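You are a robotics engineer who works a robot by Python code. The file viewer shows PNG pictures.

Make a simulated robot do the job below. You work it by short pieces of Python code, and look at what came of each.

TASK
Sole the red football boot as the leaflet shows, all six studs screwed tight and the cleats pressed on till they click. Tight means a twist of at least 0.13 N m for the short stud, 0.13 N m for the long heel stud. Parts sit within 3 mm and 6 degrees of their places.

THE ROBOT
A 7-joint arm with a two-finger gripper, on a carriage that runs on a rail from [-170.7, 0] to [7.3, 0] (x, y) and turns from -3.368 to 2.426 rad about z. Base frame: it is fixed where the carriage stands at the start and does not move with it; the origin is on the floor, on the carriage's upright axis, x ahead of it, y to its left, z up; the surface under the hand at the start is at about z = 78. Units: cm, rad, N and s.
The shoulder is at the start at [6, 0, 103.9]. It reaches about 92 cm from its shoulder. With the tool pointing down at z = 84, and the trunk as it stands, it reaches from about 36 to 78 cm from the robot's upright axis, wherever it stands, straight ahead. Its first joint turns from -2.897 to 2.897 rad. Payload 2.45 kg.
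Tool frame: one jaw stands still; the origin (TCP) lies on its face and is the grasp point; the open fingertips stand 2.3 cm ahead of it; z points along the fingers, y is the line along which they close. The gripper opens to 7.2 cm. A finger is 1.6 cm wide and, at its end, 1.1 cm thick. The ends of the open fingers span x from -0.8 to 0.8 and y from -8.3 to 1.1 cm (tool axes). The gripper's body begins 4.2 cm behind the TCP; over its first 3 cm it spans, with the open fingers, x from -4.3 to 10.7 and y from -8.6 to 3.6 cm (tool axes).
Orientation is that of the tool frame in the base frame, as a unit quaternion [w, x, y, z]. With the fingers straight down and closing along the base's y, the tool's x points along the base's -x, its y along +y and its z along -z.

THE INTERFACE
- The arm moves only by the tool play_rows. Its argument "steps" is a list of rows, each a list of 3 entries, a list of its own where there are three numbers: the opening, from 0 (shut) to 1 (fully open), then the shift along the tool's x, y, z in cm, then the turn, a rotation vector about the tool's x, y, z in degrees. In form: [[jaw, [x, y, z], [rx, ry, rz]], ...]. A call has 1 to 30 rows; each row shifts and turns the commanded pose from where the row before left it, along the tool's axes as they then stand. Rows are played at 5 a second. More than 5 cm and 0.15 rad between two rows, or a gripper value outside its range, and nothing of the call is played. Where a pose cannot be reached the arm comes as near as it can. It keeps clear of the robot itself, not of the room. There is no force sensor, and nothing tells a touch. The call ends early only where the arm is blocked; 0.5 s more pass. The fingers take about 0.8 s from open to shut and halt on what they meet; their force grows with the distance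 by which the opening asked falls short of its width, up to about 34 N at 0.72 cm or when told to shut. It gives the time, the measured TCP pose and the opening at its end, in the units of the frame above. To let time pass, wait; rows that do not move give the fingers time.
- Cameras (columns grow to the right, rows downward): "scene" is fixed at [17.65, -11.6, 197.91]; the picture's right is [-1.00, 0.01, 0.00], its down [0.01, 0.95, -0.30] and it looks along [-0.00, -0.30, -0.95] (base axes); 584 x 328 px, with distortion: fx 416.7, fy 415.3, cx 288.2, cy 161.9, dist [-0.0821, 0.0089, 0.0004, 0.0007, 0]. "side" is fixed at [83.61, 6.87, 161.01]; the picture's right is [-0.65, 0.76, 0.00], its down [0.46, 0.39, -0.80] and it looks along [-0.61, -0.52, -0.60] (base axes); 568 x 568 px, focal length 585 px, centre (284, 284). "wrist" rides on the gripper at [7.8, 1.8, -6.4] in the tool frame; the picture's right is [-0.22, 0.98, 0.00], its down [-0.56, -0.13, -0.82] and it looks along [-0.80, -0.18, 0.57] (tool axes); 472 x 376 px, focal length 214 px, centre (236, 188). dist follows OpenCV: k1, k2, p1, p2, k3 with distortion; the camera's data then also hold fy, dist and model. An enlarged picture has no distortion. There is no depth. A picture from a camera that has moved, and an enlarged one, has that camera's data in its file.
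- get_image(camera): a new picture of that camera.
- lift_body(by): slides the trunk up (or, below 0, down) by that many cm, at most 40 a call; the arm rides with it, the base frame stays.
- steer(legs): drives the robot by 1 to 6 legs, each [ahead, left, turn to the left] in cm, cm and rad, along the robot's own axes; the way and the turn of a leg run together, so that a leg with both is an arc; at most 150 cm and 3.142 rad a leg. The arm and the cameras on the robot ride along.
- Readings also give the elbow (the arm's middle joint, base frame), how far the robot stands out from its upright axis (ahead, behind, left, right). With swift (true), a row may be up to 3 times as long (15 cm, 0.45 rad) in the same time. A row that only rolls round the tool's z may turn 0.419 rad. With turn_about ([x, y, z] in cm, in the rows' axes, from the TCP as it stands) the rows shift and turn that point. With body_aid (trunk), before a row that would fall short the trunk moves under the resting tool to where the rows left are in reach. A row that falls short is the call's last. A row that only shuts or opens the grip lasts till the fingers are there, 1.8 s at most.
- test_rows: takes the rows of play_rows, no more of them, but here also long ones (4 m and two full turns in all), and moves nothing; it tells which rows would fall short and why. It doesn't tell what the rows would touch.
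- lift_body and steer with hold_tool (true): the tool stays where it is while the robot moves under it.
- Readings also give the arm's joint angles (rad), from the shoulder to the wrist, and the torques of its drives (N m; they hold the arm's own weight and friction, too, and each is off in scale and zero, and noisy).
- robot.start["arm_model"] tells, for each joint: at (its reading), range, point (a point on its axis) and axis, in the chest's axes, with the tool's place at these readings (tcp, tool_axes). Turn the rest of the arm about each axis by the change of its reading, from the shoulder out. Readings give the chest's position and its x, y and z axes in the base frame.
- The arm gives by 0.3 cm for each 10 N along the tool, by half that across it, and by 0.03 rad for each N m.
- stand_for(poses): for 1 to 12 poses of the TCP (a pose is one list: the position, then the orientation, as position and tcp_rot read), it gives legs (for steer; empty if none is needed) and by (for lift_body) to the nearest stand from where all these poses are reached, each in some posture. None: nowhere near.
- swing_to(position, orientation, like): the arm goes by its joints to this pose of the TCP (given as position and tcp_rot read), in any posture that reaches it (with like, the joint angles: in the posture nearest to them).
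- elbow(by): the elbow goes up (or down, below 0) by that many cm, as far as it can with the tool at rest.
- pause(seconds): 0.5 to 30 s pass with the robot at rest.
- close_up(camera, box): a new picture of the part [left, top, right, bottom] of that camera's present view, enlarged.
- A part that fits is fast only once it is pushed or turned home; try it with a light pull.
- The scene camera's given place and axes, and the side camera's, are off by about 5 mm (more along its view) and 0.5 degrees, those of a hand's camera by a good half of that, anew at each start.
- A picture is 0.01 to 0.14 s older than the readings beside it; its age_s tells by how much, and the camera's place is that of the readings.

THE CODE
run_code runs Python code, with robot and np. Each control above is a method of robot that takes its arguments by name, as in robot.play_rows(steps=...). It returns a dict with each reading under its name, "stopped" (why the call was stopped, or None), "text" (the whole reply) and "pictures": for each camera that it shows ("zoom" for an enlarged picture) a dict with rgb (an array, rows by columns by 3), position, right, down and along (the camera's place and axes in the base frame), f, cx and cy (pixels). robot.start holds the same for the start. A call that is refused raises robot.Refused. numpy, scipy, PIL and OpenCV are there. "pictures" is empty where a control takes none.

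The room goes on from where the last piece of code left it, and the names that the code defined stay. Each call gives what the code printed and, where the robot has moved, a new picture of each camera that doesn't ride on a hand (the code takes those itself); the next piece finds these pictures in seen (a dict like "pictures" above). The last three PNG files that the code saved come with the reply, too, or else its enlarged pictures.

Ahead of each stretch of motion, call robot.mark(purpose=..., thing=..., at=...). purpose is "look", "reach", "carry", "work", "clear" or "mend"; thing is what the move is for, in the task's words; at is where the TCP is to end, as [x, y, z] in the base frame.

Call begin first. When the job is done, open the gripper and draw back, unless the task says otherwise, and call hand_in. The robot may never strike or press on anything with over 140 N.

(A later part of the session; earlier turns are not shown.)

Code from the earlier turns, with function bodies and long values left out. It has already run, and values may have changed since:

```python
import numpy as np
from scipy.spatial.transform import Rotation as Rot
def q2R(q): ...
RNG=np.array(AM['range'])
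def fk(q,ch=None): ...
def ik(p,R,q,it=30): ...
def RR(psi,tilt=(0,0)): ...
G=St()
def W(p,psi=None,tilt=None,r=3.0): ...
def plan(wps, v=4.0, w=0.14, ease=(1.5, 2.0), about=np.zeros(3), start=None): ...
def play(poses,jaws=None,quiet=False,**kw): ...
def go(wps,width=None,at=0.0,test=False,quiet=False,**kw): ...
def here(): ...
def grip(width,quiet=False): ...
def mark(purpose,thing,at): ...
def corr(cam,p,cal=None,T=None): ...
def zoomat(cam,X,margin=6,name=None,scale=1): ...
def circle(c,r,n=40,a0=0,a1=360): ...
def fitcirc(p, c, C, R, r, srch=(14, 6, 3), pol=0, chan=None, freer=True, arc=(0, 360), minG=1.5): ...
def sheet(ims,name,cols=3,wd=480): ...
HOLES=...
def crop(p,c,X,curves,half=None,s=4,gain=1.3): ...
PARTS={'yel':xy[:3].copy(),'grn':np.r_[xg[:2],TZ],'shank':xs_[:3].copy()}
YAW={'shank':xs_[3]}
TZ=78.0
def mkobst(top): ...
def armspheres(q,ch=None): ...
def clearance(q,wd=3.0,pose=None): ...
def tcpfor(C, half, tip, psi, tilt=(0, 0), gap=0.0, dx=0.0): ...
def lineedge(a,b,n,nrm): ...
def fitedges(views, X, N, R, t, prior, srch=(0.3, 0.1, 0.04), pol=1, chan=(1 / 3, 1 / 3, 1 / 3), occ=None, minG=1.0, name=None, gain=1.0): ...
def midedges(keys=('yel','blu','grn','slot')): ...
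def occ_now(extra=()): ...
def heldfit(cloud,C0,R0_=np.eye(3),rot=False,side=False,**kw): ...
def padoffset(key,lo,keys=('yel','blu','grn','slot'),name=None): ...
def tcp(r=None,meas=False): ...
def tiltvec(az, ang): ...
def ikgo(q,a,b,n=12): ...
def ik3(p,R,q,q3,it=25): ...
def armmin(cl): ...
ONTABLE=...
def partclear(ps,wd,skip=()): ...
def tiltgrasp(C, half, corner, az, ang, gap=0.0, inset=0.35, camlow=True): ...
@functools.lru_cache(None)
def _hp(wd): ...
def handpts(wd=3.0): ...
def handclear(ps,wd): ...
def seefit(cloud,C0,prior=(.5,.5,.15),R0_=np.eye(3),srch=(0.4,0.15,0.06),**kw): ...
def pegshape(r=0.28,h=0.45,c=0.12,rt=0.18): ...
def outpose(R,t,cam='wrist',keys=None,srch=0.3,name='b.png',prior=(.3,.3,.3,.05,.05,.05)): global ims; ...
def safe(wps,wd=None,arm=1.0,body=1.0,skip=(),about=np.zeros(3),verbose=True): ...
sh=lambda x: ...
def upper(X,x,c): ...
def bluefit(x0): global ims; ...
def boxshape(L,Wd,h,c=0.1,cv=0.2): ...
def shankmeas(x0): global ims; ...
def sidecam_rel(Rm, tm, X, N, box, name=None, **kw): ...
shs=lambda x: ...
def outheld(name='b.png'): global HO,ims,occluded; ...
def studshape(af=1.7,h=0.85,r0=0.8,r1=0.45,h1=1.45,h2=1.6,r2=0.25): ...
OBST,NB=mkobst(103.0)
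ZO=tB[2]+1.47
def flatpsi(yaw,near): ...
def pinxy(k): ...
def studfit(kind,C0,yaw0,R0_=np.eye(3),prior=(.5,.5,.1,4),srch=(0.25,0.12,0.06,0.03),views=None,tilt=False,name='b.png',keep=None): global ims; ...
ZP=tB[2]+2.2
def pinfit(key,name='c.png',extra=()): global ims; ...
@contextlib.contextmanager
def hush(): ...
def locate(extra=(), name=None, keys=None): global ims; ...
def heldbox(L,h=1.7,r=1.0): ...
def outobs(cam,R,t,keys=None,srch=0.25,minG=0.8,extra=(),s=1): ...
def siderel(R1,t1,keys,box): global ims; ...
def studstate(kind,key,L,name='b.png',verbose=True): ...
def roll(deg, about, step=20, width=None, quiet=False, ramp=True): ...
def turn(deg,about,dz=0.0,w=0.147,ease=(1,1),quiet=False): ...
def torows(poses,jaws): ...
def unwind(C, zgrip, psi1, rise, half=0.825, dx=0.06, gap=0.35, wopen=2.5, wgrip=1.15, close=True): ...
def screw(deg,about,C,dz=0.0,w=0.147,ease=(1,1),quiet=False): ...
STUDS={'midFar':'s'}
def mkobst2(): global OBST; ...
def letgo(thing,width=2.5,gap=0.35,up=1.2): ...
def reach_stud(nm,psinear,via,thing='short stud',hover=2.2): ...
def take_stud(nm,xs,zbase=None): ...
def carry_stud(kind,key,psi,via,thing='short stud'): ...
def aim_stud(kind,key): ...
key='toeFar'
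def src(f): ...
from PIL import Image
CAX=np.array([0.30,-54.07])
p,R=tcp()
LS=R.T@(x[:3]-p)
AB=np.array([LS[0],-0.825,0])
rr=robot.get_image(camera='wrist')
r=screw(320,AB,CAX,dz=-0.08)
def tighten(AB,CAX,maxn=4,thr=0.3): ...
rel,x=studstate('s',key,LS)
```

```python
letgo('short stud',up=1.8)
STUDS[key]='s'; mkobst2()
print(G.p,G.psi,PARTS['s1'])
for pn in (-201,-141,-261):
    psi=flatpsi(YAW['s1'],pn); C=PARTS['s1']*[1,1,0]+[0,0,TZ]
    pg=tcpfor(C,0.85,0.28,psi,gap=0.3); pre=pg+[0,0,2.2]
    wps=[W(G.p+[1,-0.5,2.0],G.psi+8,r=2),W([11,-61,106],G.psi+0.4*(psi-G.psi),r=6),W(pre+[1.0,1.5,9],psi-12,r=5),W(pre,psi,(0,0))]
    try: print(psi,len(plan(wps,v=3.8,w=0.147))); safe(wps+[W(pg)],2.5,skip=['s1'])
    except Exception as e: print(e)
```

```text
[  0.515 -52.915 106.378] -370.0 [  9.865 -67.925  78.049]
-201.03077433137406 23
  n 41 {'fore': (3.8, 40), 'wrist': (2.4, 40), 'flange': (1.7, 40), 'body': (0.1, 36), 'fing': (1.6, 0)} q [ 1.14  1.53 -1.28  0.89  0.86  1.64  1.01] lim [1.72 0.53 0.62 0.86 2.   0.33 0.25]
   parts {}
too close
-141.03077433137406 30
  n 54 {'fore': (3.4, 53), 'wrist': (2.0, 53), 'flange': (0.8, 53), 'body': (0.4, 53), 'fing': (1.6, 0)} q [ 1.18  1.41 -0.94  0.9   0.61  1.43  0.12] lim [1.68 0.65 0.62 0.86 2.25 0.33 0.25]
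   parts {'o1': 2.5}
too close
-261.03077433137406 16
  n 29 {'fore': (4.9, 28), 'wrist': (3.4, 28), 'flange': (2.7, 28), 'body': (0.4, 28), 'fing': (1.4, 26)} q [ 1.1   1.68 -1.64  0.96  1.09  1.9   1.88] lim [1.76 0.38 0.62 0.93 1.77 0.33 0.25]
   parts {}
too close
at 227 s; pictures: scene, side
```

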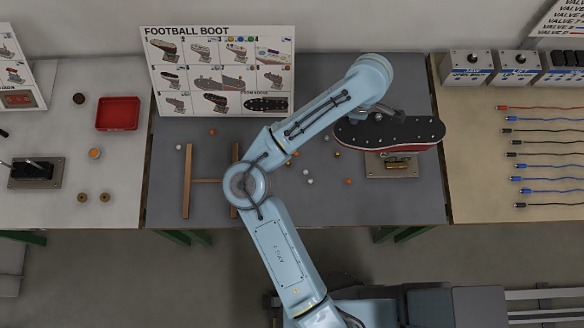

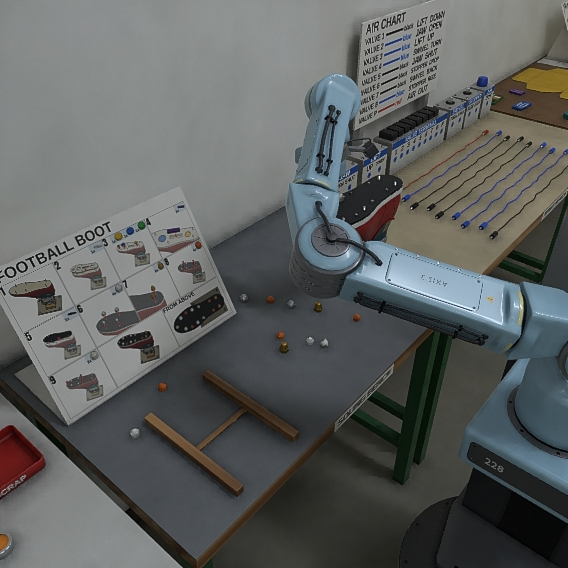

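```python
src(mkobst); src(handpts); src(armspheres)
def nearest(p,R,wd):
    P,n=handpts(wd); X=P@R.T+p; d,i=OBST.query(X[:n]); k=d.argmin(); return round(d[k],1),np.round(P[k],1),np.round(OBST.data[i[k]],1)
C=PARTS['s1']*[1,1,0]+[0,0,TZ]
for psi in (-381,-321,-261,-201,-141,-81,-21):
    pg=tcpfor(C,0.85,0.28,psi,gap=0.3)
    print(psi,nearest(pg,RR(psi),2.5),nearest(pg+[0,0,5],RR(psi),2.5)[0])
```

```text
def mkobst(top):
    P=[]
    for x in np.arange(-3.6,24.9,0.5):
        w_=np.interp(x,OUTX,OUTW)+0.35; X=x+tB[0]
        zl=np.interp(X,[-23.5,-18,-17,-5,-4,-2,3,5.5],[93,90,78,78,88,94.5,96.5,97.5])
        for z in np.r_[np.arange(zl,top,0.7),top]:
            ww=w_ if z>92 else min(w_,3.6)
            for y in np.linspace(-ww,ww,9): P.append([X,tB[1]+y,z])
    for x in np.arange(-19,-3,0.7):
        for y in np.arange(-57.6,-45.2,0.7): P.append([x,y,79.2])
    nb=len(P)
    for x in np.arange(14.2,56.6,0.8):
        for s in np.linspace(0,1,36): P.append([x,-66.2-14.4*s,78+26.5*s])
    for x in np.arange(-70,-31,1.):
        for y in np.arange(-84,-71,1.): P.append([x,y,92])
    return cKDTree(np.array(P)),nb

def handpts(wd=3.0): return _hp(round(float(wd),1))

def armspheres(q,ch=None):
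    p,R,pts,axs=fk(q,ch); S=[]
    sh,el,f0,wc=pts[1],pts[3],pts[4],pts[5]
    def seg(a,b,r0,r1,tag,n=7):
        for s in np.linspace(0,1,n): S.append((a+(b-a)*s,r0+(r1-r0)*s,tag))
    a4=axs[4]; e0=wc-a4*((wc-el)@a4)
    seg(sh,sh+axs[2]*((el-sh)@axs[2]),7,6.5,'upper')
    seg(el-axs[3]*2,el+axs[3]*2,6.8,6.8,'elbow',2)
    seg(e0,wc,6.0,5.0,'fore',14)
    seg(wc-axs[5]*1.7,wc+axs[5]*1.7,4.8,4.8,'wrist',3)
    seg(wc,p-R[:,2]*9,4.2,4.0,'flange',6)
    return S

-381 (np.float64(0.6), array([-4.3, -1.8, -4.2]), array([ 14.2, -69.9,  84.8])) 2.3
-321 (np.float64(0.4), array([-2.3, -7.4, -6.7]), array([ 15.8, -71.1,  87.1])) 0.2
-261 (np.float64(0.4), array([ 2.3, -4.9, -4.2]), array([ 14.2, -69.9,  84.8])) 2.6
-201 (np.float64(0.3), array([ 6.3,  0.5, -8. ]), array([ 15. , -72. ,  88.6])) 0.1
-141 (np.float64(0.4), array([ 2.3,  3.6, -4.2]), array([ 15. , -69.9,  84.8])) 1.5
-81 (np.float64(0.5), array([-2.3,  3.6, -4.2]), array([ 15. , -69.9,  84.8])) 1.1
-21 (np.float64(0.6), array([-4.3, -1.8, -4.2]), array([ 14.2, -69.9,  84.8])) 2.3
at 227 s; pictures: none, as the robot has not moved
```

```python
def scan(nm,azs,angs,half=0.85,corner=0.2,inset=0.7,psir=(-330,-60)):
    C=PARTS[nm]*[1,1,0]+[0,0,TZ]
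    for az in azs:
        for camlow in (True,False):
            for ang in angs:
                pg,psi,tl=tiltgrasp(C,half,corner,az,ang,gap=0.3,inset=inset,camlow=camlow)
                psi=psi-360*np.floor((psi-psir[0])/360)
                pre=pg-RR(psi,tl)[:,2]*2.2
                wps=[W(G.p+[1,-0.5,2.0],G.psi+8,r=2),W([pre[0]*0.5+7,pre[1]*0.5-28,108],G.psi+0.5*(psi-G.psi),tl*0.5,r=6),W(pre,psi,tl),W(pg)]
                fine=plan(wps,v=3,w=0.15,ease=(0,0)); q=np.array(G.last['joint angles'])
                for p,ps_,t in fine: q=ik(p,RR(ps_,t),q)
                c=clearance(q,2.5); lim=np.minimum(q-RNG[:,0],RNG[:,1]-q).min()
                print(az,camlow,ang,round(psi),{k:round(float(v),1) for k,v in c.items() if v<5},round(lim,2),np.round(np.linalg.norm(fk(q)[0]-pg),2),end=''); partclear([(pg,psi,tl)],2.5,[nm])
scan('s1',(99,159,219),(6,10,14))
```

```text
99 True 6 -81 {'fore': 4.6, 'wrist': 4.6, 'flange': 2.1, 'body': 0.9, 'fing': 1.7} 0.81 0.0   parts {}
99 True 10 -81 {'fore': 4.3, 'flange': 2.8, 'body': 1.0, 'fing': 1.7} 0.83 0.0   parts {}
99 True 14 -81 {'fore': 4.0, 'wrist': 4.3, 'flange': 3.3, 'body': 1.0, 'fing': 1.8} 0.84 0.0   parts {}
99 False 6 -261 {'fore': 4.8, 'flange': 3.4, 'body': 1.0, 'fing': 1.5} 0.34 0.0   parts {}
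99 False 10 -261 {'fore': 4.2, 'wrist': 4.6, 'flange': 3.9, 'body': 1.5, 'fing': 1.5} 0.31 0.0   parts {}
99 False 14 -261 {'fore': 3.5, 'wrist': 3.3, 'flange': 4.5, 'body': 1.9, 'fing': 1.6} 0.27 0.0   parts {}
159 True 6 -21 {'fore': 1.5, 'flange': 3.2, 'body': 1.2, 'fing': 2.7} 0.88 0.0   parts {}
159 True 10 -21 {'fore': 0.6, 'flange': 3.9, 'body': 1.7, 'fing': 2.8} 0.9 0.0   parts {}
159 True 14 -21 {'fore': -0.3, 'wrist': 4.2, 'flange': 4.6, 'body': 2.3, 'fing': 2.8} 0.91 0.0   parts {}
159 False 6 -201 {'fore': 4.2, 'wrist': 4.0, 'flange': 2.7, 'body': 0.2, 'fing': 2.7} 0.55 0.0   parts {}
159 False 10 -201 {'fore': 3.3, 'flange': 3.4, 'body': 0.2, 'fing': 2.7} 0.56 0.0   parts {}
159 False 14 -201 {'fore': 2.4, 'flange': 4.2, 'body': 0.2, 'fing': 2.8} 0.57 0.0   parts {}
219 True 6 -321 {'fore': 3.8, 'wrist': 4.1, 'flange': 3.2, 'body': 0.1, 'fing': 2.4} 0.23 0.0   parts {'o1': 2.7}
219 True 10 -321 {'fore': 3.0, 'wrist': 4.3, 'flange': 3.5, 'body': 0.5, 'fing': 2.8} 0.26 0.0   parts {'o1': 2.7}
219 True 14 -321 {'fore': 2.1, 'wrist': 4.7, 'flange': 3.8, 'body': 0.9, 'fing': 3.0} 0.26 0.0   parts {'o1': 2.7}
219 False 6 -141 {'fore': 3.3, 'wrist': 1.8, 'flange': 1.2, 'body': 0.2, 'fing': 2.5} 0.65 0.0   parts {'o1': 2.5}
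219 False 10 -141 {'fore': 2.2, 'wrist': 1.9, 'flange': 1.5, 'body': 0.6, 'fing': 2.8} 0.64 0.0   parts {'o1': 2.5}
219 False 14 -141 {'elbow': 3.9, 'fore': 0.6, 'wrist': 2.3, 'flange': 1.9, 'body': 1.2, 'fing': 3.1} 0.55 0.0   parts {'o1': 2.5}
at 227 s; pictures: none, as the robot has not moved
```

```python
def wrap_to(psi,near): return psi+360*np.round((near-psi)/360)
def leanpose(C,half,az,ang,camlow,near,gap,corner=0.18,inset=0.75):
    pg,psi,tl=tiltgrasp(C,half,corner,az,ang,gap=gap,inset=inset,camlow=camlow); return pg,wrap_to(psi,near),tl
nm='s1'; C=PARTS[nm]*[1,1,0]+[0,0,TZ]
pg,psi,tl=leanpose(C,0.85,YAW[nm]+90,11,False,-260,0.3); pre=pg+[0,0.4,2.2]
wps=[W(G.p+[1,-0.5,2.0],G.psi+8,r=2),W([9.5,-63,106.5],G.psi+0.7*(psi-G.psi),tl*0.4,r=6),W(pre+[-0.3,2.0,10],psi,tl,r=5),W(pre,psi,tl)]
print(len(plan(wps,v=3.8,w=0.147))); safe(wps+[W(pg)],2.5,skip=[nm])
```

```text
18
  n 34 {'fore': (3.7, 29), 'wrist': (3.5, 29), 'flange': (4.1, 33), 'body': (1.6, 33), 'fing': (1.5, 32)} q [ 1.    1.7  -1.63  1.21  1.32  1.73  1.8 ] lim [1.86 0.36 0.62 1.01 1.54 0.33 0.25]
   parts {}
at 227 s; pictures: none, as the robot has not moved
```

```python
mark('reach','short stud',pg); go(wps,width=2.5,v=3.5,w=0.147)
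xs=studfit('s',C,YAW[nm]); print(xs[:3]-C)
Image.fromarray(robot.get_image(camera='wrist')['pictures']['wrist']['rgb']).resize((944,752)).save('a.png')
```

```text
t 230.7 pos [  8.71 -67.45  82.93] err [ 0.05 -0.16  0.14] rot err [-0.15 -0.05 -0.08] w 2.52 stopped None
   q [0.997, 1.684, -1.66, 1.236, 1.286, 1.791, 1.773] tq [-0.02, -28.18, -9.82, 0.48, 0.33, -0.09, 0.08] elbow [24.59, -36.17, 99.85] chest [0.0, -0.06, 104.05]
  fit [  9.981 -67.872  77.695   9.346] med 0.13 [(38, 38)]
[ 0.116  0.053 -0.305]
at 231 s; pictures: scene, side, b.png, a.png
```

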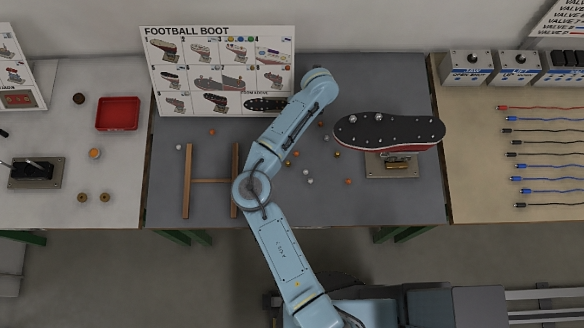

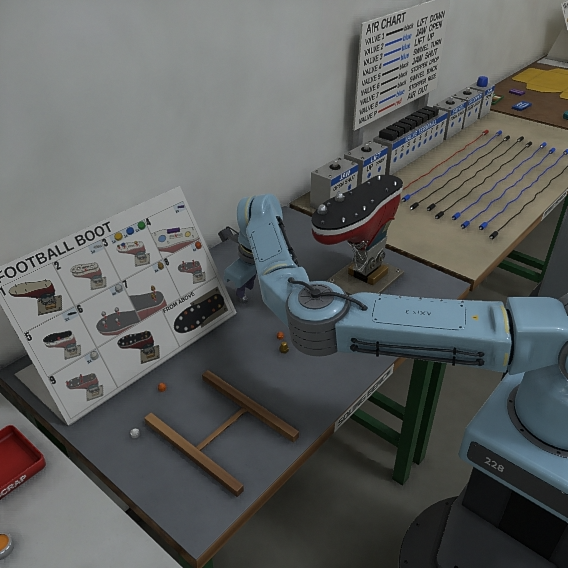

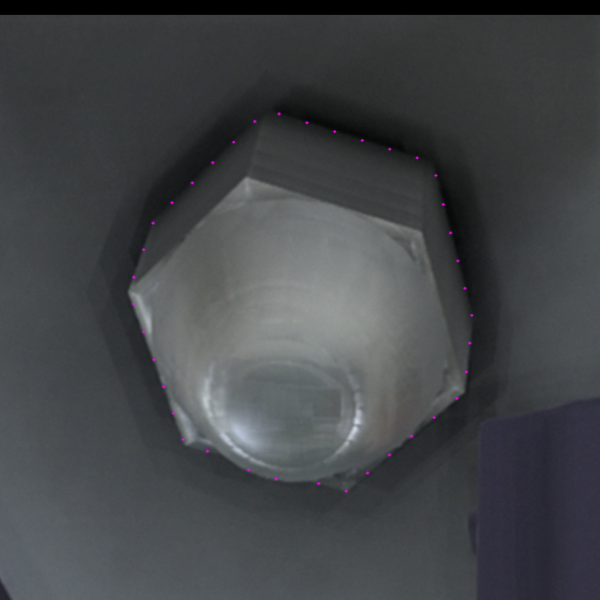

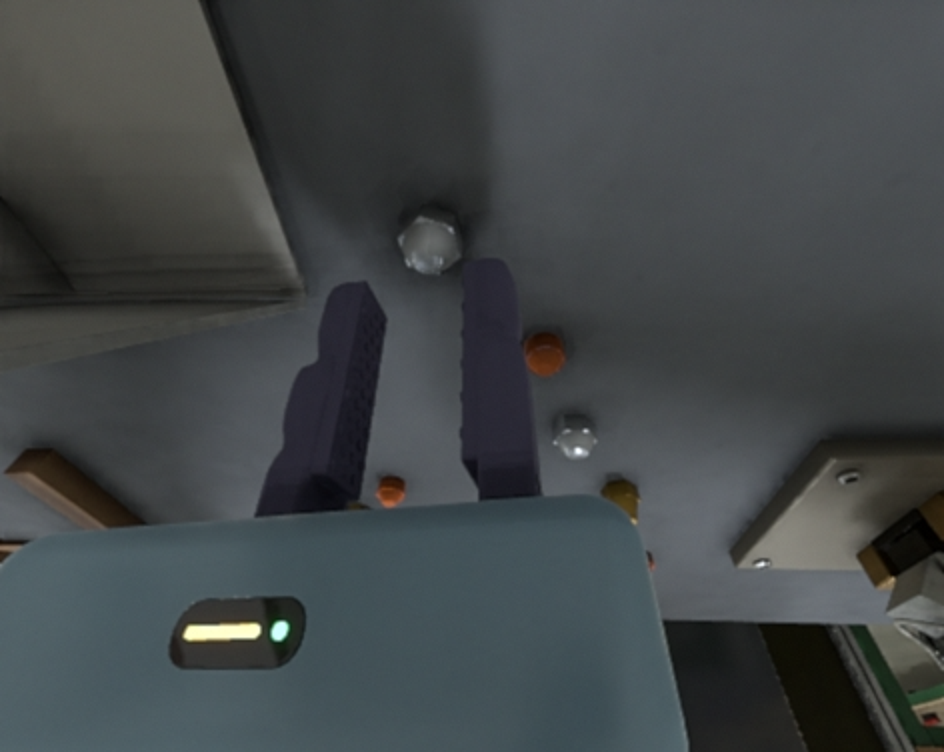

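```python
def take_lean(nm,xs,az0,ang,camlow,half=0.85,zb=None,corner=0.18,inset=0.75,wg=1.15):
    az=xs[3]+90; az=az+60*np.round((az0-az)/60)
    C=xs[:3].copy(); C[2]=(0.65*C[2]+0.35*TZ) if zb is None else zb
    tgt,psi,tl=leanpose(C,half,az,ang,camlow,G.psi,0.1,corner,inset)
    wps=[W(tgt+[0,0,1.1],psi,tl,r=0.5),W(tgt,psi,tl)]; safe(wps,verbose=False,body=0.8)
    go(wps,v=1.0,quiet=True); r=grip(wg); ONTABLE.pop(nm)
    p,R=tcp(); return C
Cs=take_lean('s1',xs,99,11,False)
def inhand(kind,C0,prior=(.15,.15,.15,2),tilt=0.02):
    p,R=tcp(); xs=studfit(kind,C0,G.psi+90,prior=prior,tilt=tilt); L=R.T@(xs[:3]-p); print('in tool',L,round(xs[3]-G.psi-90,1),np.degrees(xs[4:])); return L,xs
LS,xs=inhand('s',Cs)
```

```text
t 232.7 pos [  8.73 -67.56  80.71] err [-0.24  0.05  0.32] rot err [ 0.01 -0.01 -0.14] w 1.62 stopped None
   q [1.002, 1.714, -1.644, 1.211, 1.328, 1.751, 1.798] tq [0.55, -28.36, -9.75, 0.61, 0.26, -0.01, 0.13] elbow [24.44, -35.82, 98.64] chest [0.0, -0.06, 104.05]
  fit [   9.887  -67.982   77.695 -170.794   -0.006    0.005] med 0.07 [(18, 39)]
in tool [-0.008 -0.84   2.742] -0.1 [-0.323  0.267]
at 233 s; pictures: scene, side, b.png
```

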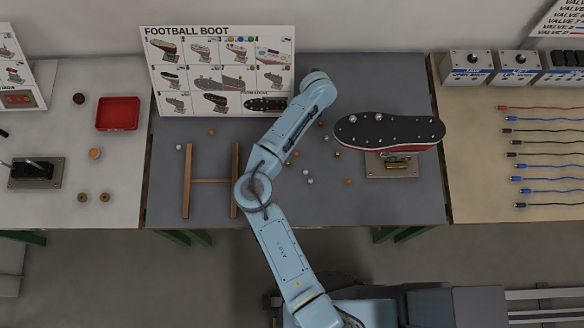

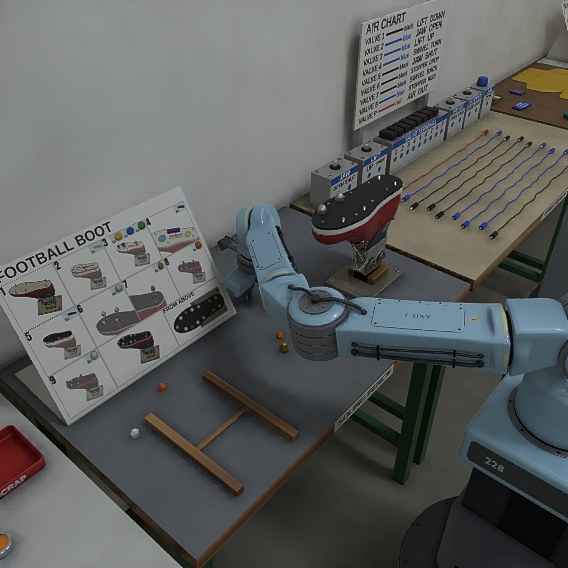

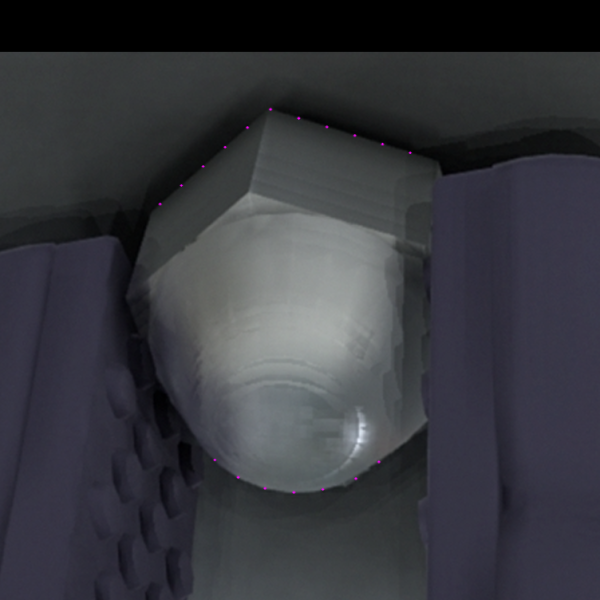

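```python
def leanvec(psi,ang,camlow): return tiltvec(psi+180 if camlow else psi,ang)
def screwposes(deg,L,C,z0,dz,psi0,ang,camlow,w=0.147,ease=(1,1),C0=None):
    Lr=np.radians(deg)/w; n=max(1,int(np.ceil(Lr+(ease[0]+ease[1])/2*min(1,Lr/2))))
    tt=np.linspace(0,n,n*50+1);vel=np.minimum(1,np.minimum((tt+1e-3)/max(ease[0],1e-3),(n-tt+1e-3)/max(ease[1],1e-3)))
    c=np.r_[0,np.cumsum(vel[1:]+vel[:-1])];c=c/c[-1]; ps=[]
    for k in range(1,n+1):
        s=c[k*50]; psi=psi0-deg*s; tl=leanvec(psi,ang,camlow); f=min(1,s*deg/50)
        xy=np.array(C) if C0 is None else np.array(C0)*(1-f)+np.array(C)*f
        ps.append((np.r_[xy,z0+dz*s]-RR(psi,tl)@L,psi,tl))
    return ps
def simposes(ps,q,wd,verbose=True):
    worst={};Q=[];err=0
    for i,(p,psi,t) in enumerate(ps):
        q=ik(p,RR(psi,t),q); Q.append(q); err=max(err,np.linalg.norm(fk(q)[0]-p))
        for k,v in clearance(q,wd).items():
            if v<worst.get(k,(99,))[0]: worst[k]=(round(float(v),1),i)
    Q=np.array(Q); lim=np.minimum(Q-RNG[:,0],RNG[:,1]-Q).min(0)
    if verbose: print('  n',len(ps),{k:v for k,v in worst.items() if v[0]<6},'q',np.round(q,2),'lim',np.round(lim,2),'err',round(err,2),'dq',np.round(np.abs(np.diff(Q,axis=0)).max(),2))
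    ok=min(v[0] for k,v in worst.items() if k not in('fing','body'))>=1 and worst['body'][0]>=1 and lim.min()>=0.03 and err<0.05
    return q,ok
key='toeNear'; ANG,CL=11,False
for psi in (20,35):
    tl=leanvec(psi,ANG,CL); ph=np.r_[pinxy(key),ZP+1.4]-RR(psi,tl)@LS
    wps=[W(G.p+[0,0.3,3],r=1.5),W(G.p+[-0.3,3,13],r=4),W([9.5,-60,106],G.psi+40,r=5),W(ph+[0.5,-0.5,2.0],psi-25,tl,r=2),W(ph,psi,tl)]
    print(len(plan(wps,v=3.8,w=0.147))); q=safe(wps)
    simposes(screwposes(375,LS,pinxy(key),ZO,0,psi,ANG,CL),q,1.65)
```

```text
39
  n 71 {'fore': (3.9, 3), 'wrist': (3.6, 3), 'flange': (4.5, 0), 'body': (2.4, 0), 'fing': (1.7, 70)} q [ 1.12  0.44 -0.67  1.82 -0.15  1.03 -2.43] lim [1.75 0.37 0.9  0.74 1.56 0.96 0.57]
   parts {}
  n 46 {'body': (4.4, 14), 'fing': (0.0, 9)} q [ 0.97  1.67 -2.24  1.82  0.16  2.85  2.1 ] lim [1.75 0.39 0.33 0.66 2.24 0.02 0.64] err 0.0 dq 0.11
41
  n 74 {'fore': (3.9, 3), 'wrist': (3.6, 3), 'flange': (4.5, 0), 'body': (2.4, 0), 'fing': (1.6, 35)} q [ 1.16  0.41 -0.62  1.85 -0.13  0.96 -2.67] lim [1.7  0.37 0.9  0.72 1.56 0.96 0.33]
   parts {}
  n 46 {'body': (4.4, 13), 'fing': (0.0, 17)} q [ 0.97  1.67 -2.24  1.85  0.23  2.81  1.87] lim [1.71 0.39 0.33 0.66 2.25 0.05 0.4 ] err 0.0 dq 0.12
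at 233 s; pictures: none, as the robot has not moved
```

```python
def aim2(kind,key,L0):
    p,R=tcp(); L,xs=inhand(kind,p+R@L0,prior=(.08,.08,.08,2),tilt=0.01)
    R1,t1=locate(heldbox(L,2.2)); xp2=t1+R1@[HOLES[key][0]+0.025,HOLES[key][1]-0.008,0.72]
    xp=pinfit(key,extra=heldbox(L,2.2,0.8)); print('pin by pegs',xp2,'direct',xp,'stud-pin',xs[:3]-xp2,xs[:3]-xp)
    return L,xs,xp2,xp
psi=42; tl=leanvec(psi,ANG,CL); ph=np.r_[pinxy(key),ZP+1.4]-RR(psi,tl)@LS
wps=[W(G.p+[0,0.3,3],r=1.5),W(G.p+[-0.3,3,13],r=4),W([9.5,-60,106.5],G.psi+40,r=5),W(ph+[0.5,-0.5,2.5],psi-25,tl,r=2),W(ph,psi,tl)]
q=safe(wps); simposes(screwposes(370,LS,pinxy(key),ZO,0,psi,ANG,CL),q,1.65)
mark('carry','short stud',ph-[0,0,2.1]); go(wps,v=3.8,w=0.147,ease=(2,3))
LS,xs,xp2,xp=aim2('s',key,LS)
```

```text
n 76 {'fore': (3.9, 3), 'wrist': (3.6, 3), 'flange': (4.5, 0), 'body': (2.4, 0), 'fing': (1.7, 75)} q [ 1.2   0.39 -0.58  1.86 -0.12  0.94 -2.79] lim [1.67 0.37 0.9  0.71 1.56 0.96 0.22]
   parts {}
  n 45 {'body': (4.4, 16), 'fing': (0.0, 0)} q [ 0.96  1.66 -2.22  1.88  0.31  2.75  1.71] lim [1.68 0.4  0.34 0.66 2.25 0.11 0.29] err 0.0 dq 0.13
t 241.9 pos [  0.27 -47.96 107.27] err [ 0.15 -0.06  0.31] rot err [-0.17 -0.13 -0.19] w 1.62 stopped None
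   q [1.213, 0.384, -0.557, 1.855, -0.136, 0.939, -2.772] tq [0.49, -16.63, -2.73, -8.94, -0.13, -0.3, 0.15] elbow [10.44, -17.8, 140.35] chest [0.16, -0.02, 103.9]
  fit [  0.389 -48.861 104.112 131.962   0.001  -0.001] med 0.07 [(18, 39)]
in tool [-0.115 -0.878  2.885] -0.0 [ 0.081 -0.054]
  pegs ['pF1', 'pT'] res [0.2 0.2] shift [-0.015 -0.04  -0.339] [-0.   -0.01  0.08]
  fit [  0.337 -48.89  102.868] med 0.13 [(4, 70)]
pin by pegs [  0.277 -48.918 102.519] direct [  0.337 -48.89  102.868] stud-pin [0.112 0.057 1.593] [0.052 0.029 1.244]
at 242 s; pictures: scene, side, b.png, c.png
```

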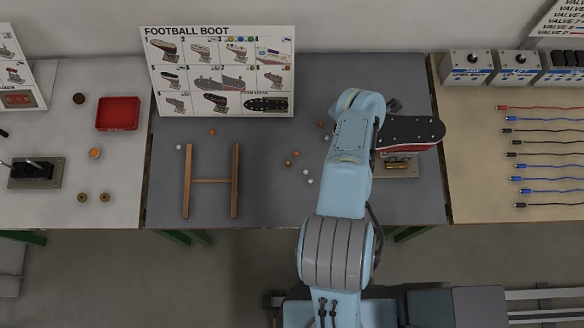

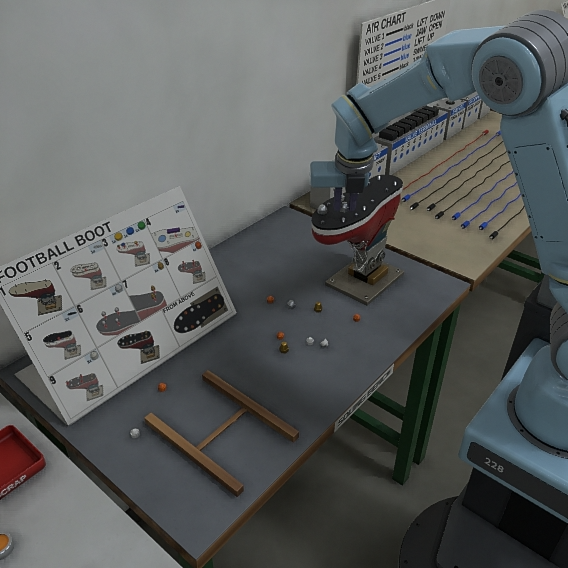

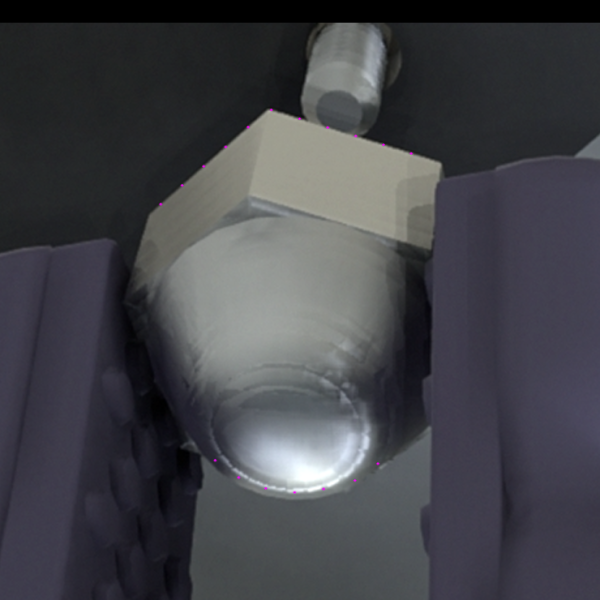

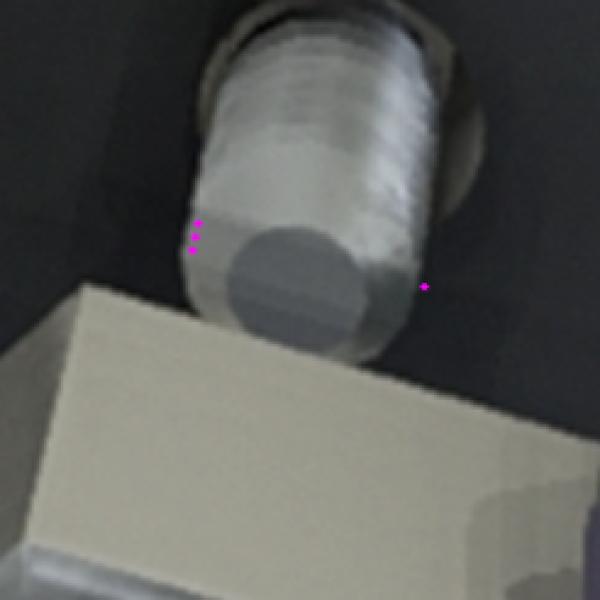

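```python
LS=np.array([-0.008,-0.835,2.742]); p,R=tcp(); S=p+R@LS; print(S,S-xp2)
def pintop(C,r=0.125):
    z=zoomat('wrist',circle(C,0.5,8)[0],4); c=corr('wrist',z); px=c['f']/((C-c['position'])@c['along'])
    f=fitcirc(z,c,C,np.eye(3),r,[max(2,a*px) for a in (0.08,0.04,0.02)],0,freer=True,minG=0.8)
    Xc=circle([0,0,0],f[1],24)[0]+f[0]; sheet([crop(z,c,circle(C,0.4,24)[0],[Xc],s=3)],'c.png',cols=1,wd=500); return f
print(pintop(xp2))
```

```text
[  0.302 -48.879 104.273] [0.025 0.038 1.753]
(array([  0.291, -48.921, 102.519]), np.float64(0.14737578303821422), 0.14279859701906175, 46)
at 242 s; pictures: c.png
```

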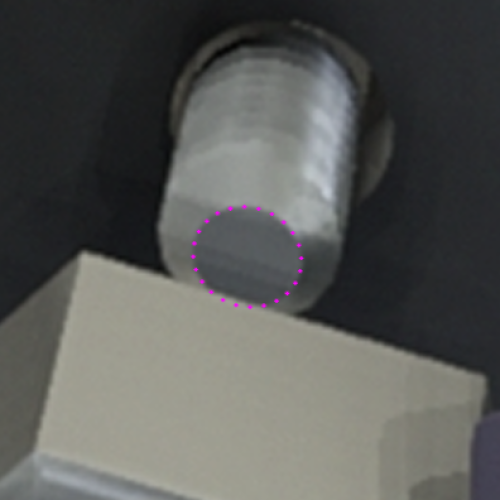

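```python
CAX=np.array([0.29,-48.91])
d=np.r_[CAX-S[:2],0]; p0=G.p.copy()
wps=[W(p0+d+[0,0,-1.2],r=0.3),W(p0+d+[0,0,-2.3])]
safe(wps,verbose=False); go(wps,v=0.7)
def gapnow(key,L):
    p,R=tcp(); R1,t1=locate(heldbox(L,2.2)); rel=R1.T@(p+R@L-t1)-[*HOLES[key],0]; print('  stud-hole',rel,'fk dev',np.round(tcp(meas=True)[0]-G.p,2)); return rel
rel=gapnow(key,LS); rel,x=studstate('s',key,LS)
```

```text
t 243.4 pos [  0.14 -47.92 105.  ] err [0.03 0.01 0.34] rot err [-0.25 -0.3  -0.43] w 1.62 stopped None
   q [1.204, 0.417, -0.574, 1.888, -0.075, 0.871, -2.782] tq [0.78, -15.83, -2.54, -6.85, -0.03, -0.05, 0.17] elbow [10.89, -18.76, 139.88] chest [0.03, 0.01, 103.84]
  pegs ['pF1'] res [0.] shift [-0.111 -0.14  -0.058] [0. 0. 0.]
  stud-hole [ 0.135  0.095 -0.106] fk dev [ 0.03 -0.02  0.4 ]
  pegs ['pF1'] res [0.] shift [-0.111 -0.14  -0.058] [0. 0. 0.]
  fit [  0.282 -48.923 101.969 131.871] med 0.1 [(19, 39)]
  stud-hole [ 0.125  0.087 -0.112] in tool [ 0.005 -0.835  2.75 ] twist in hand -0.1 fk dev [ 0.03 -0.02  0.4 ]
at 243 s; pictures: scene, side, b.png
```

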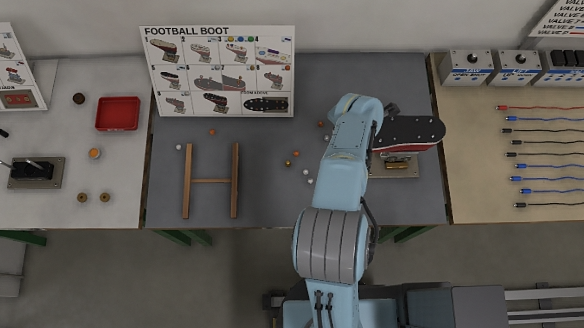

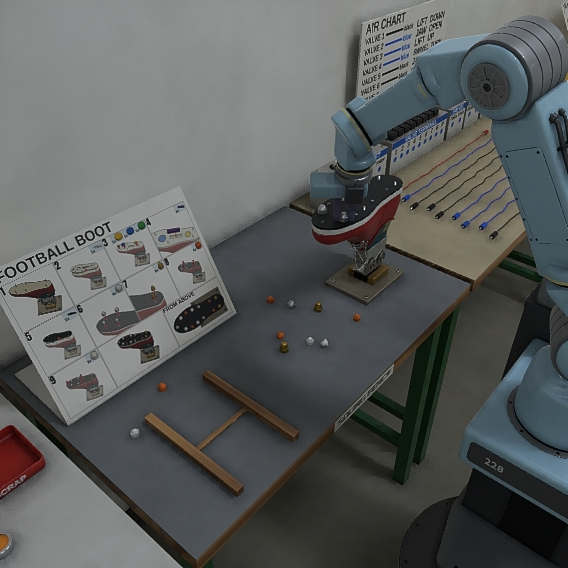

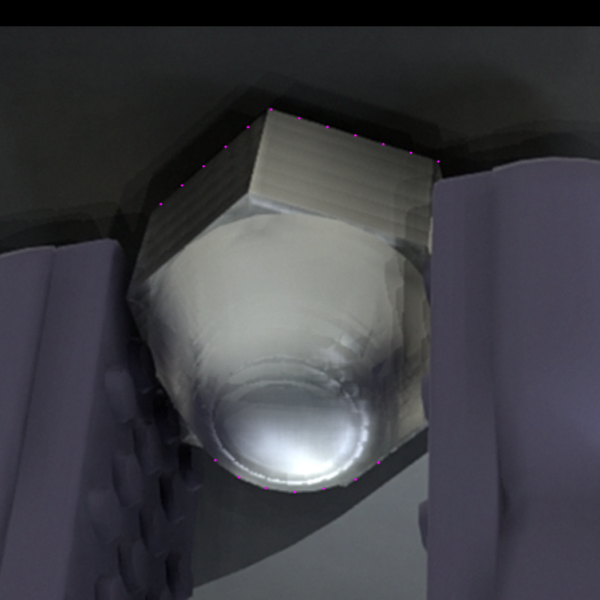

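```python
p,R=G.p,RR(G.psi,G.tilt); S=p+R@LS
ps=screwposes(370,LS,CAX,S[2],0.08,G.psi,ANG,CL,C0=S[:2])
q,ok=simposes(ps,np.array(G.last['joint angles']),1.65); assert ok
mark('work','short stud',ps[-1][0]); r=play(ps)
rel,x=studstate('s',key,LS)
```

```text
n 45 {'body': (4.3, 17), 'fing': (0.0, 1)} q [ 0.97  1.66 -2.23  1.88  0.3   2.77  1.69] lim [1.68 0.4  0.34 0.66 2.26 0.1  0.29] err 0.0 dq 0.13
t 253.2 pos [  0.33 -47.9  105.  ] err [0.05 0.03 0.26] rot err [-0.07 -0.04 -0.15] w 1.62 stopped None
   q [0.895, 1.557, -2.1, 1.876, 0.517, 2.405, 2.009] tq [0.55, -22.16, -8.66, -1.67, -0.03, 0.04, 0.07] elbow [28.55, -33.58, 106.73] chest [0.03, -0.05, 104.12]
  pegs ['pF1', 'pF2'] res [0.1 0.1] shift [-0.021 -0.03  -0.26 ] [ 0.01  0.   -0.01]
  fit [   0.281  -48.914  102.044 -237.96 ] med 0.09 [(19, 39)]
  stud-hole [ 0.034 -0.014  0.166] in tool [-0.002 -0.832  2.748] twist in hand 0.0 fk dev [ 0.03 -0.01  0.05]
at 253 s; pictures: scene, side, b.png
```

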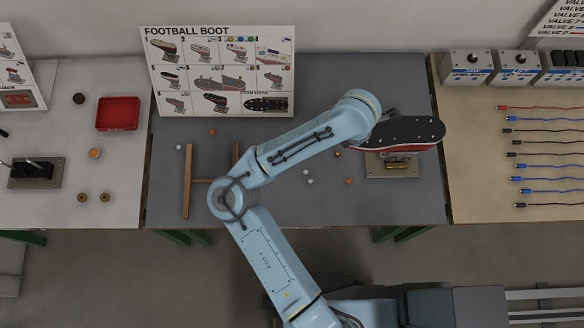

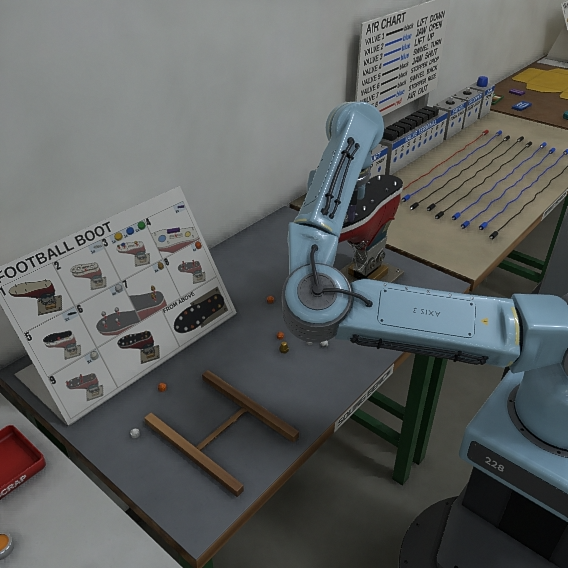

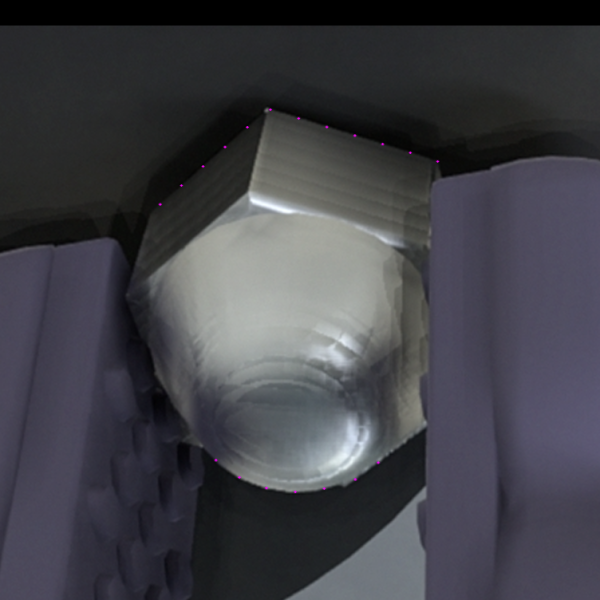

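```python
def unwind2(C,zgrip,psi1,rise,half=0.825,dx=0.0,gap=0.35,wopen=2.5,wgrip=1.15,test=False):
    R=RR(G.psi,G.tilt); p1=G.p+R@[0,gap,0]; z2=np.zeros(2); tip=p1+R@[0,0,2.3]
    ztop=tip[2]+rise; top=np.r_[np.array(C[:2])+(RR(G.psi)@[0,half+gap,0])[:2],ztop+2.3]
    ps=[here(),(p1+[0,0,0.1],G.psi,G.tilt.copy())]
    n=max(2,int(np.ceil(np.radians(np.linalg.norm(G.tilt))/0.13)))
    for k in range(1,n+1):
        s=k/n; t=G.tilt*(1-s); tp=tip+(top-[0,0,2.3]-tip)*np.array([s,s,min(1,0.2+s*0.8 if n==2 else s*1.5)]); ps.append((tp-RR(G.psi,t)@[0,0,2.3],G.psi,t))
    d=psi1-G.psi
    if abs(d)>1e-6:
        n=int(np.ceil(abs(d)/23.5))+1; wts=np.ones(n); wts[[0,-1]]=0.5
        ps+=[(top,G.psi+a,z2) for a in np.cumsum(wts)/wts.sum()*d]
    R1=RR(psi1); g=np.r_[C[:2],zgrip]+R1@[dx,half,0]; o=g+R1@[0,gap,0]
    ps+=[(np.r_[o[:2],top[2]-0.1],psi1,z2),(np.r_[o[:2],(top[2]+zgrip)/2],psi1,z2),(o+[0,0,0.15],psi1,z2),(o,psi1,z2),(g,psi1,z2),(g,psi1,z2)]
    js=[wopen/7.2]*(len(ps)-1)+[wgrip/7.2]
    q,ok=simposes(ps,np.array(G.last['joint angles']),wopen,verbose=test)
    if test: return ps
    assert ok
    return play(ps,js,quiet=True)
def regripstate(kind,key):
    global LS,AB
    rel,x=studstate(kind,key,np.array([0,-0.83,2.65])); p,R=tcp(); LS=R.T@(x[:3]-p); AB=np.array([LS[0],-0.825,0]); return rel
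ps=unwind2(CAX,ZO+0.2+2.3,G.psi+360,1.7,test=True); print(len(ps))
r=unwind2(CAX,ZO+0.2+2.3,G.psi+360,1.7); rel=regripstate('s',key); print(G.psi,LS)
```

```text
n 27 {'body': (5.1, 24), 'fing': (0.0, 23)} q [ 1.44  0.45 -0.35  1.79 -0.11  1.1  -2.72] lim [1.42 0.5  0.47 0.68 2.35 0.42 0.27] err 0.0 dq 0.34
27
  pegs ['pF1', 'pF2'] res [0.1 0.1] shift [ 0.065  0.017 -0.214] [-0.02 -0.    0.05]
  fit [  0.368 -48.875 102.085 121.637] med 0.07 [(16, 40)]
  stud-hole [ 0.038 -0.025  0.162] in tool [-0.077 -0.837  2.554] twist in hand -0.4 fk dev [-0.02 -0.07  0.16]
32.0 [-0.077 -0.837  2.554]
at 260 s; pictures: scene, side, b.png
```

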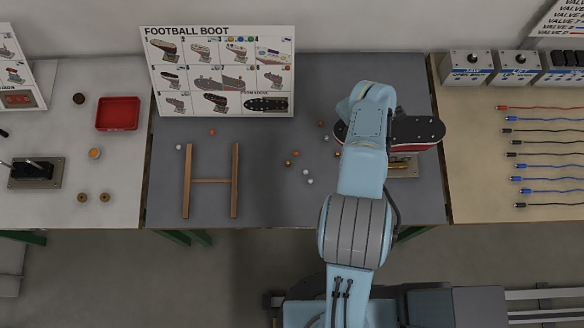

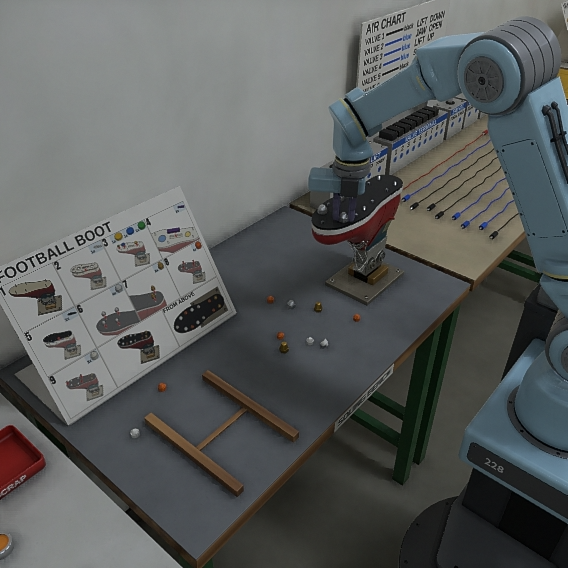

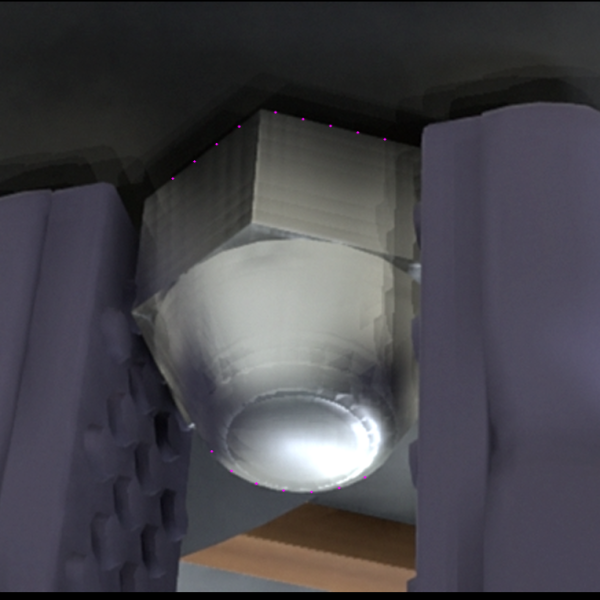

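```python
CAX=np.array([0.31,-48.90])
r=screw(377,AB,CAX,dz=-0.08); rel,x=studstate('s',key,LS)
assert rel[2]<0.13
r=unwind2(CAX,ZO+0.1+2.3,G.psi+360,1.7); rel=regripstate('s',key); print(G.psi,LS)
```

```text
t 269.7 pos [ -0.03 -48.19 104.68] err [-0.05 -0.07  0.12] rot err [-0.1  -0.13 -0.18] w 1.62 stopped None
   q [0.929, 1.422, -1.958, 1.789, 0.379, 2.461, 2.285] tq [0.19, -23.47, -11.3, -2.63, 0.39, 0.15, -0.01] elbow [27.2, -34.29, 111.05] chest [0.0, -0.04, 103.64]
  pegs ['pF1', 'pF2'] res [0.1 0.1] shift [-0.003 -0.028 -0.198] [ 0.02  0.   -0.01]
  fit [   0.315  -48.921  101.999 -255.25 ] med 0.06 [(16, 40)]
  stud-hole [ 0.049 -0.022  0.058] in tool [-0.078 -0.838  2.562] twist in hand -0.3 fk dev [-0.05 -0.02  0.22]
  pegs ['pF1', 'pF2'] res [0.  0.1] shift [-0.082 -0.029 -0.247] [ 0.01  0.   -0.  ]
  fit [  0.235 -48.925 101.935 105.021] med 0.05 [(17, 40)]
  stud-hole [ 0.049 -0.026  0.043] in tool [ 0.078 -0.841  2.6  ] twist in hand 0.0 fk dev [ 0.1  -0.03  0.19]
15.0 [ 0.078 -0.841  2.6  ]
at 276 s; pictures: scene, side, b.png
```

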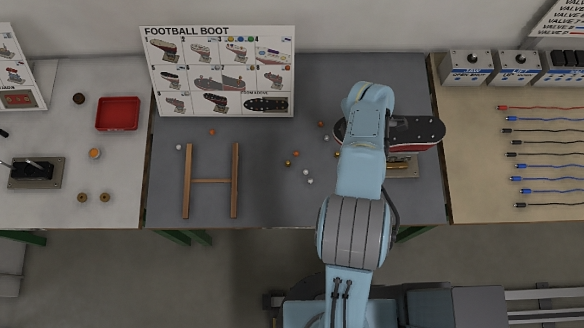

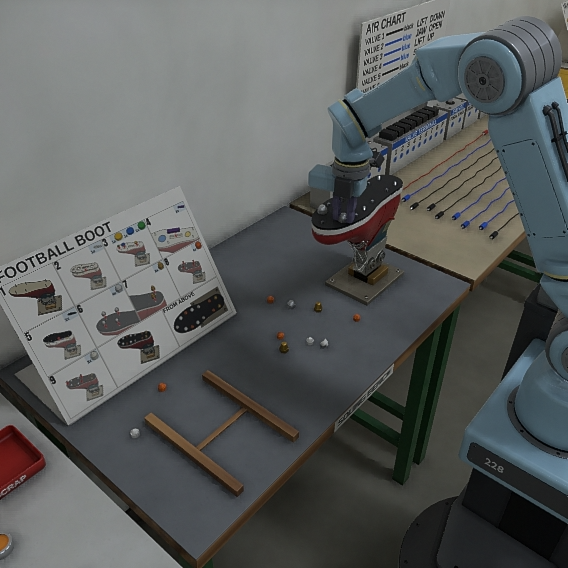

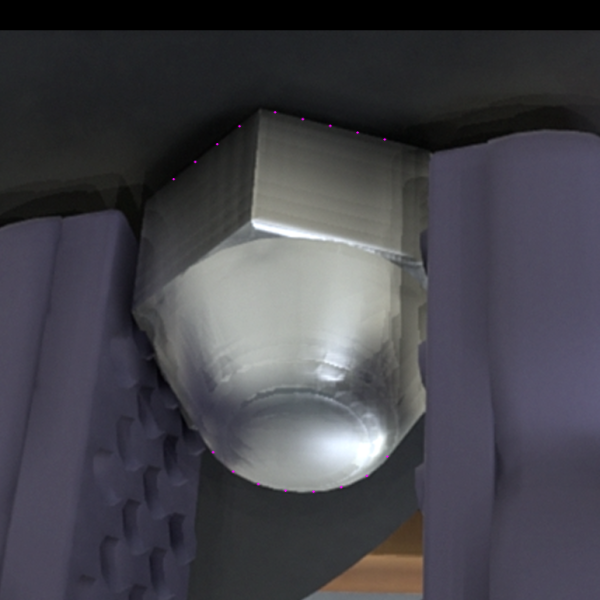

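```python
def tighten(AB,CAX,maxn=5,thr=0.29,step=18,lim=-384):
    for i in range(maxn):
        if G.psi-step<lim: print('no room'); return False
        r=screw(step,AB,CAX,ease=(0.5,0.5),quiet=True)
        tq=r['joint torques'][6]
        print(G.psi,'tq',tq,'w',r['width'],'q',np.round(r['joint angles'][5:],2))
        if tq>thr: return True
    return False
r=screw(300,AB,CAX,dz=-0.03)
if r['joint torques'][6]<0.29: print(tighten(AB,CAX))
rel,x=studstate('s',key,LS)
```

```text
t 284.1 pos [ -0.41 -48.57 104.79] err [0.06 0.04 0.28] rot err [ 0.14 -0.18  0.14] w 1.62 stopped None
   q [0.885, 1.213, -1.737, 1.766, 0.504, 2.037, 1.59] tq [0.37, -22.41, -11.55, -4.82, 0.3, 0.07, 0.1] elbow [27.21, -31.58, 118.49] chest [-0.02, 0.14, 103.97]
-303.0 tq 0.16 w 1.62 q [2.16 1.8 ]
-321.0 tq 0.29 w 1.62 q [2.27 2.02]
-339.0 tq 0.38 w 1.62 q [2.38 2.24]
True
  pegs ['pF1', 'pF2'] res [0.1 0.1] shift [ 0.038 -0.021 -0.274] [0. 0. 0.]
  fit [   0.34   -48.9    101.883 -246.226] med 0.17 [(18, 39)]
  stud-hole [ 0.035 -0.01   0.019] in tool [ 0.057 -0.84   2.624] twist in hand 2.8 fk dev [-0.01 -0.03  0.07]
at 287 s; pictures: scene, side, b.png
```

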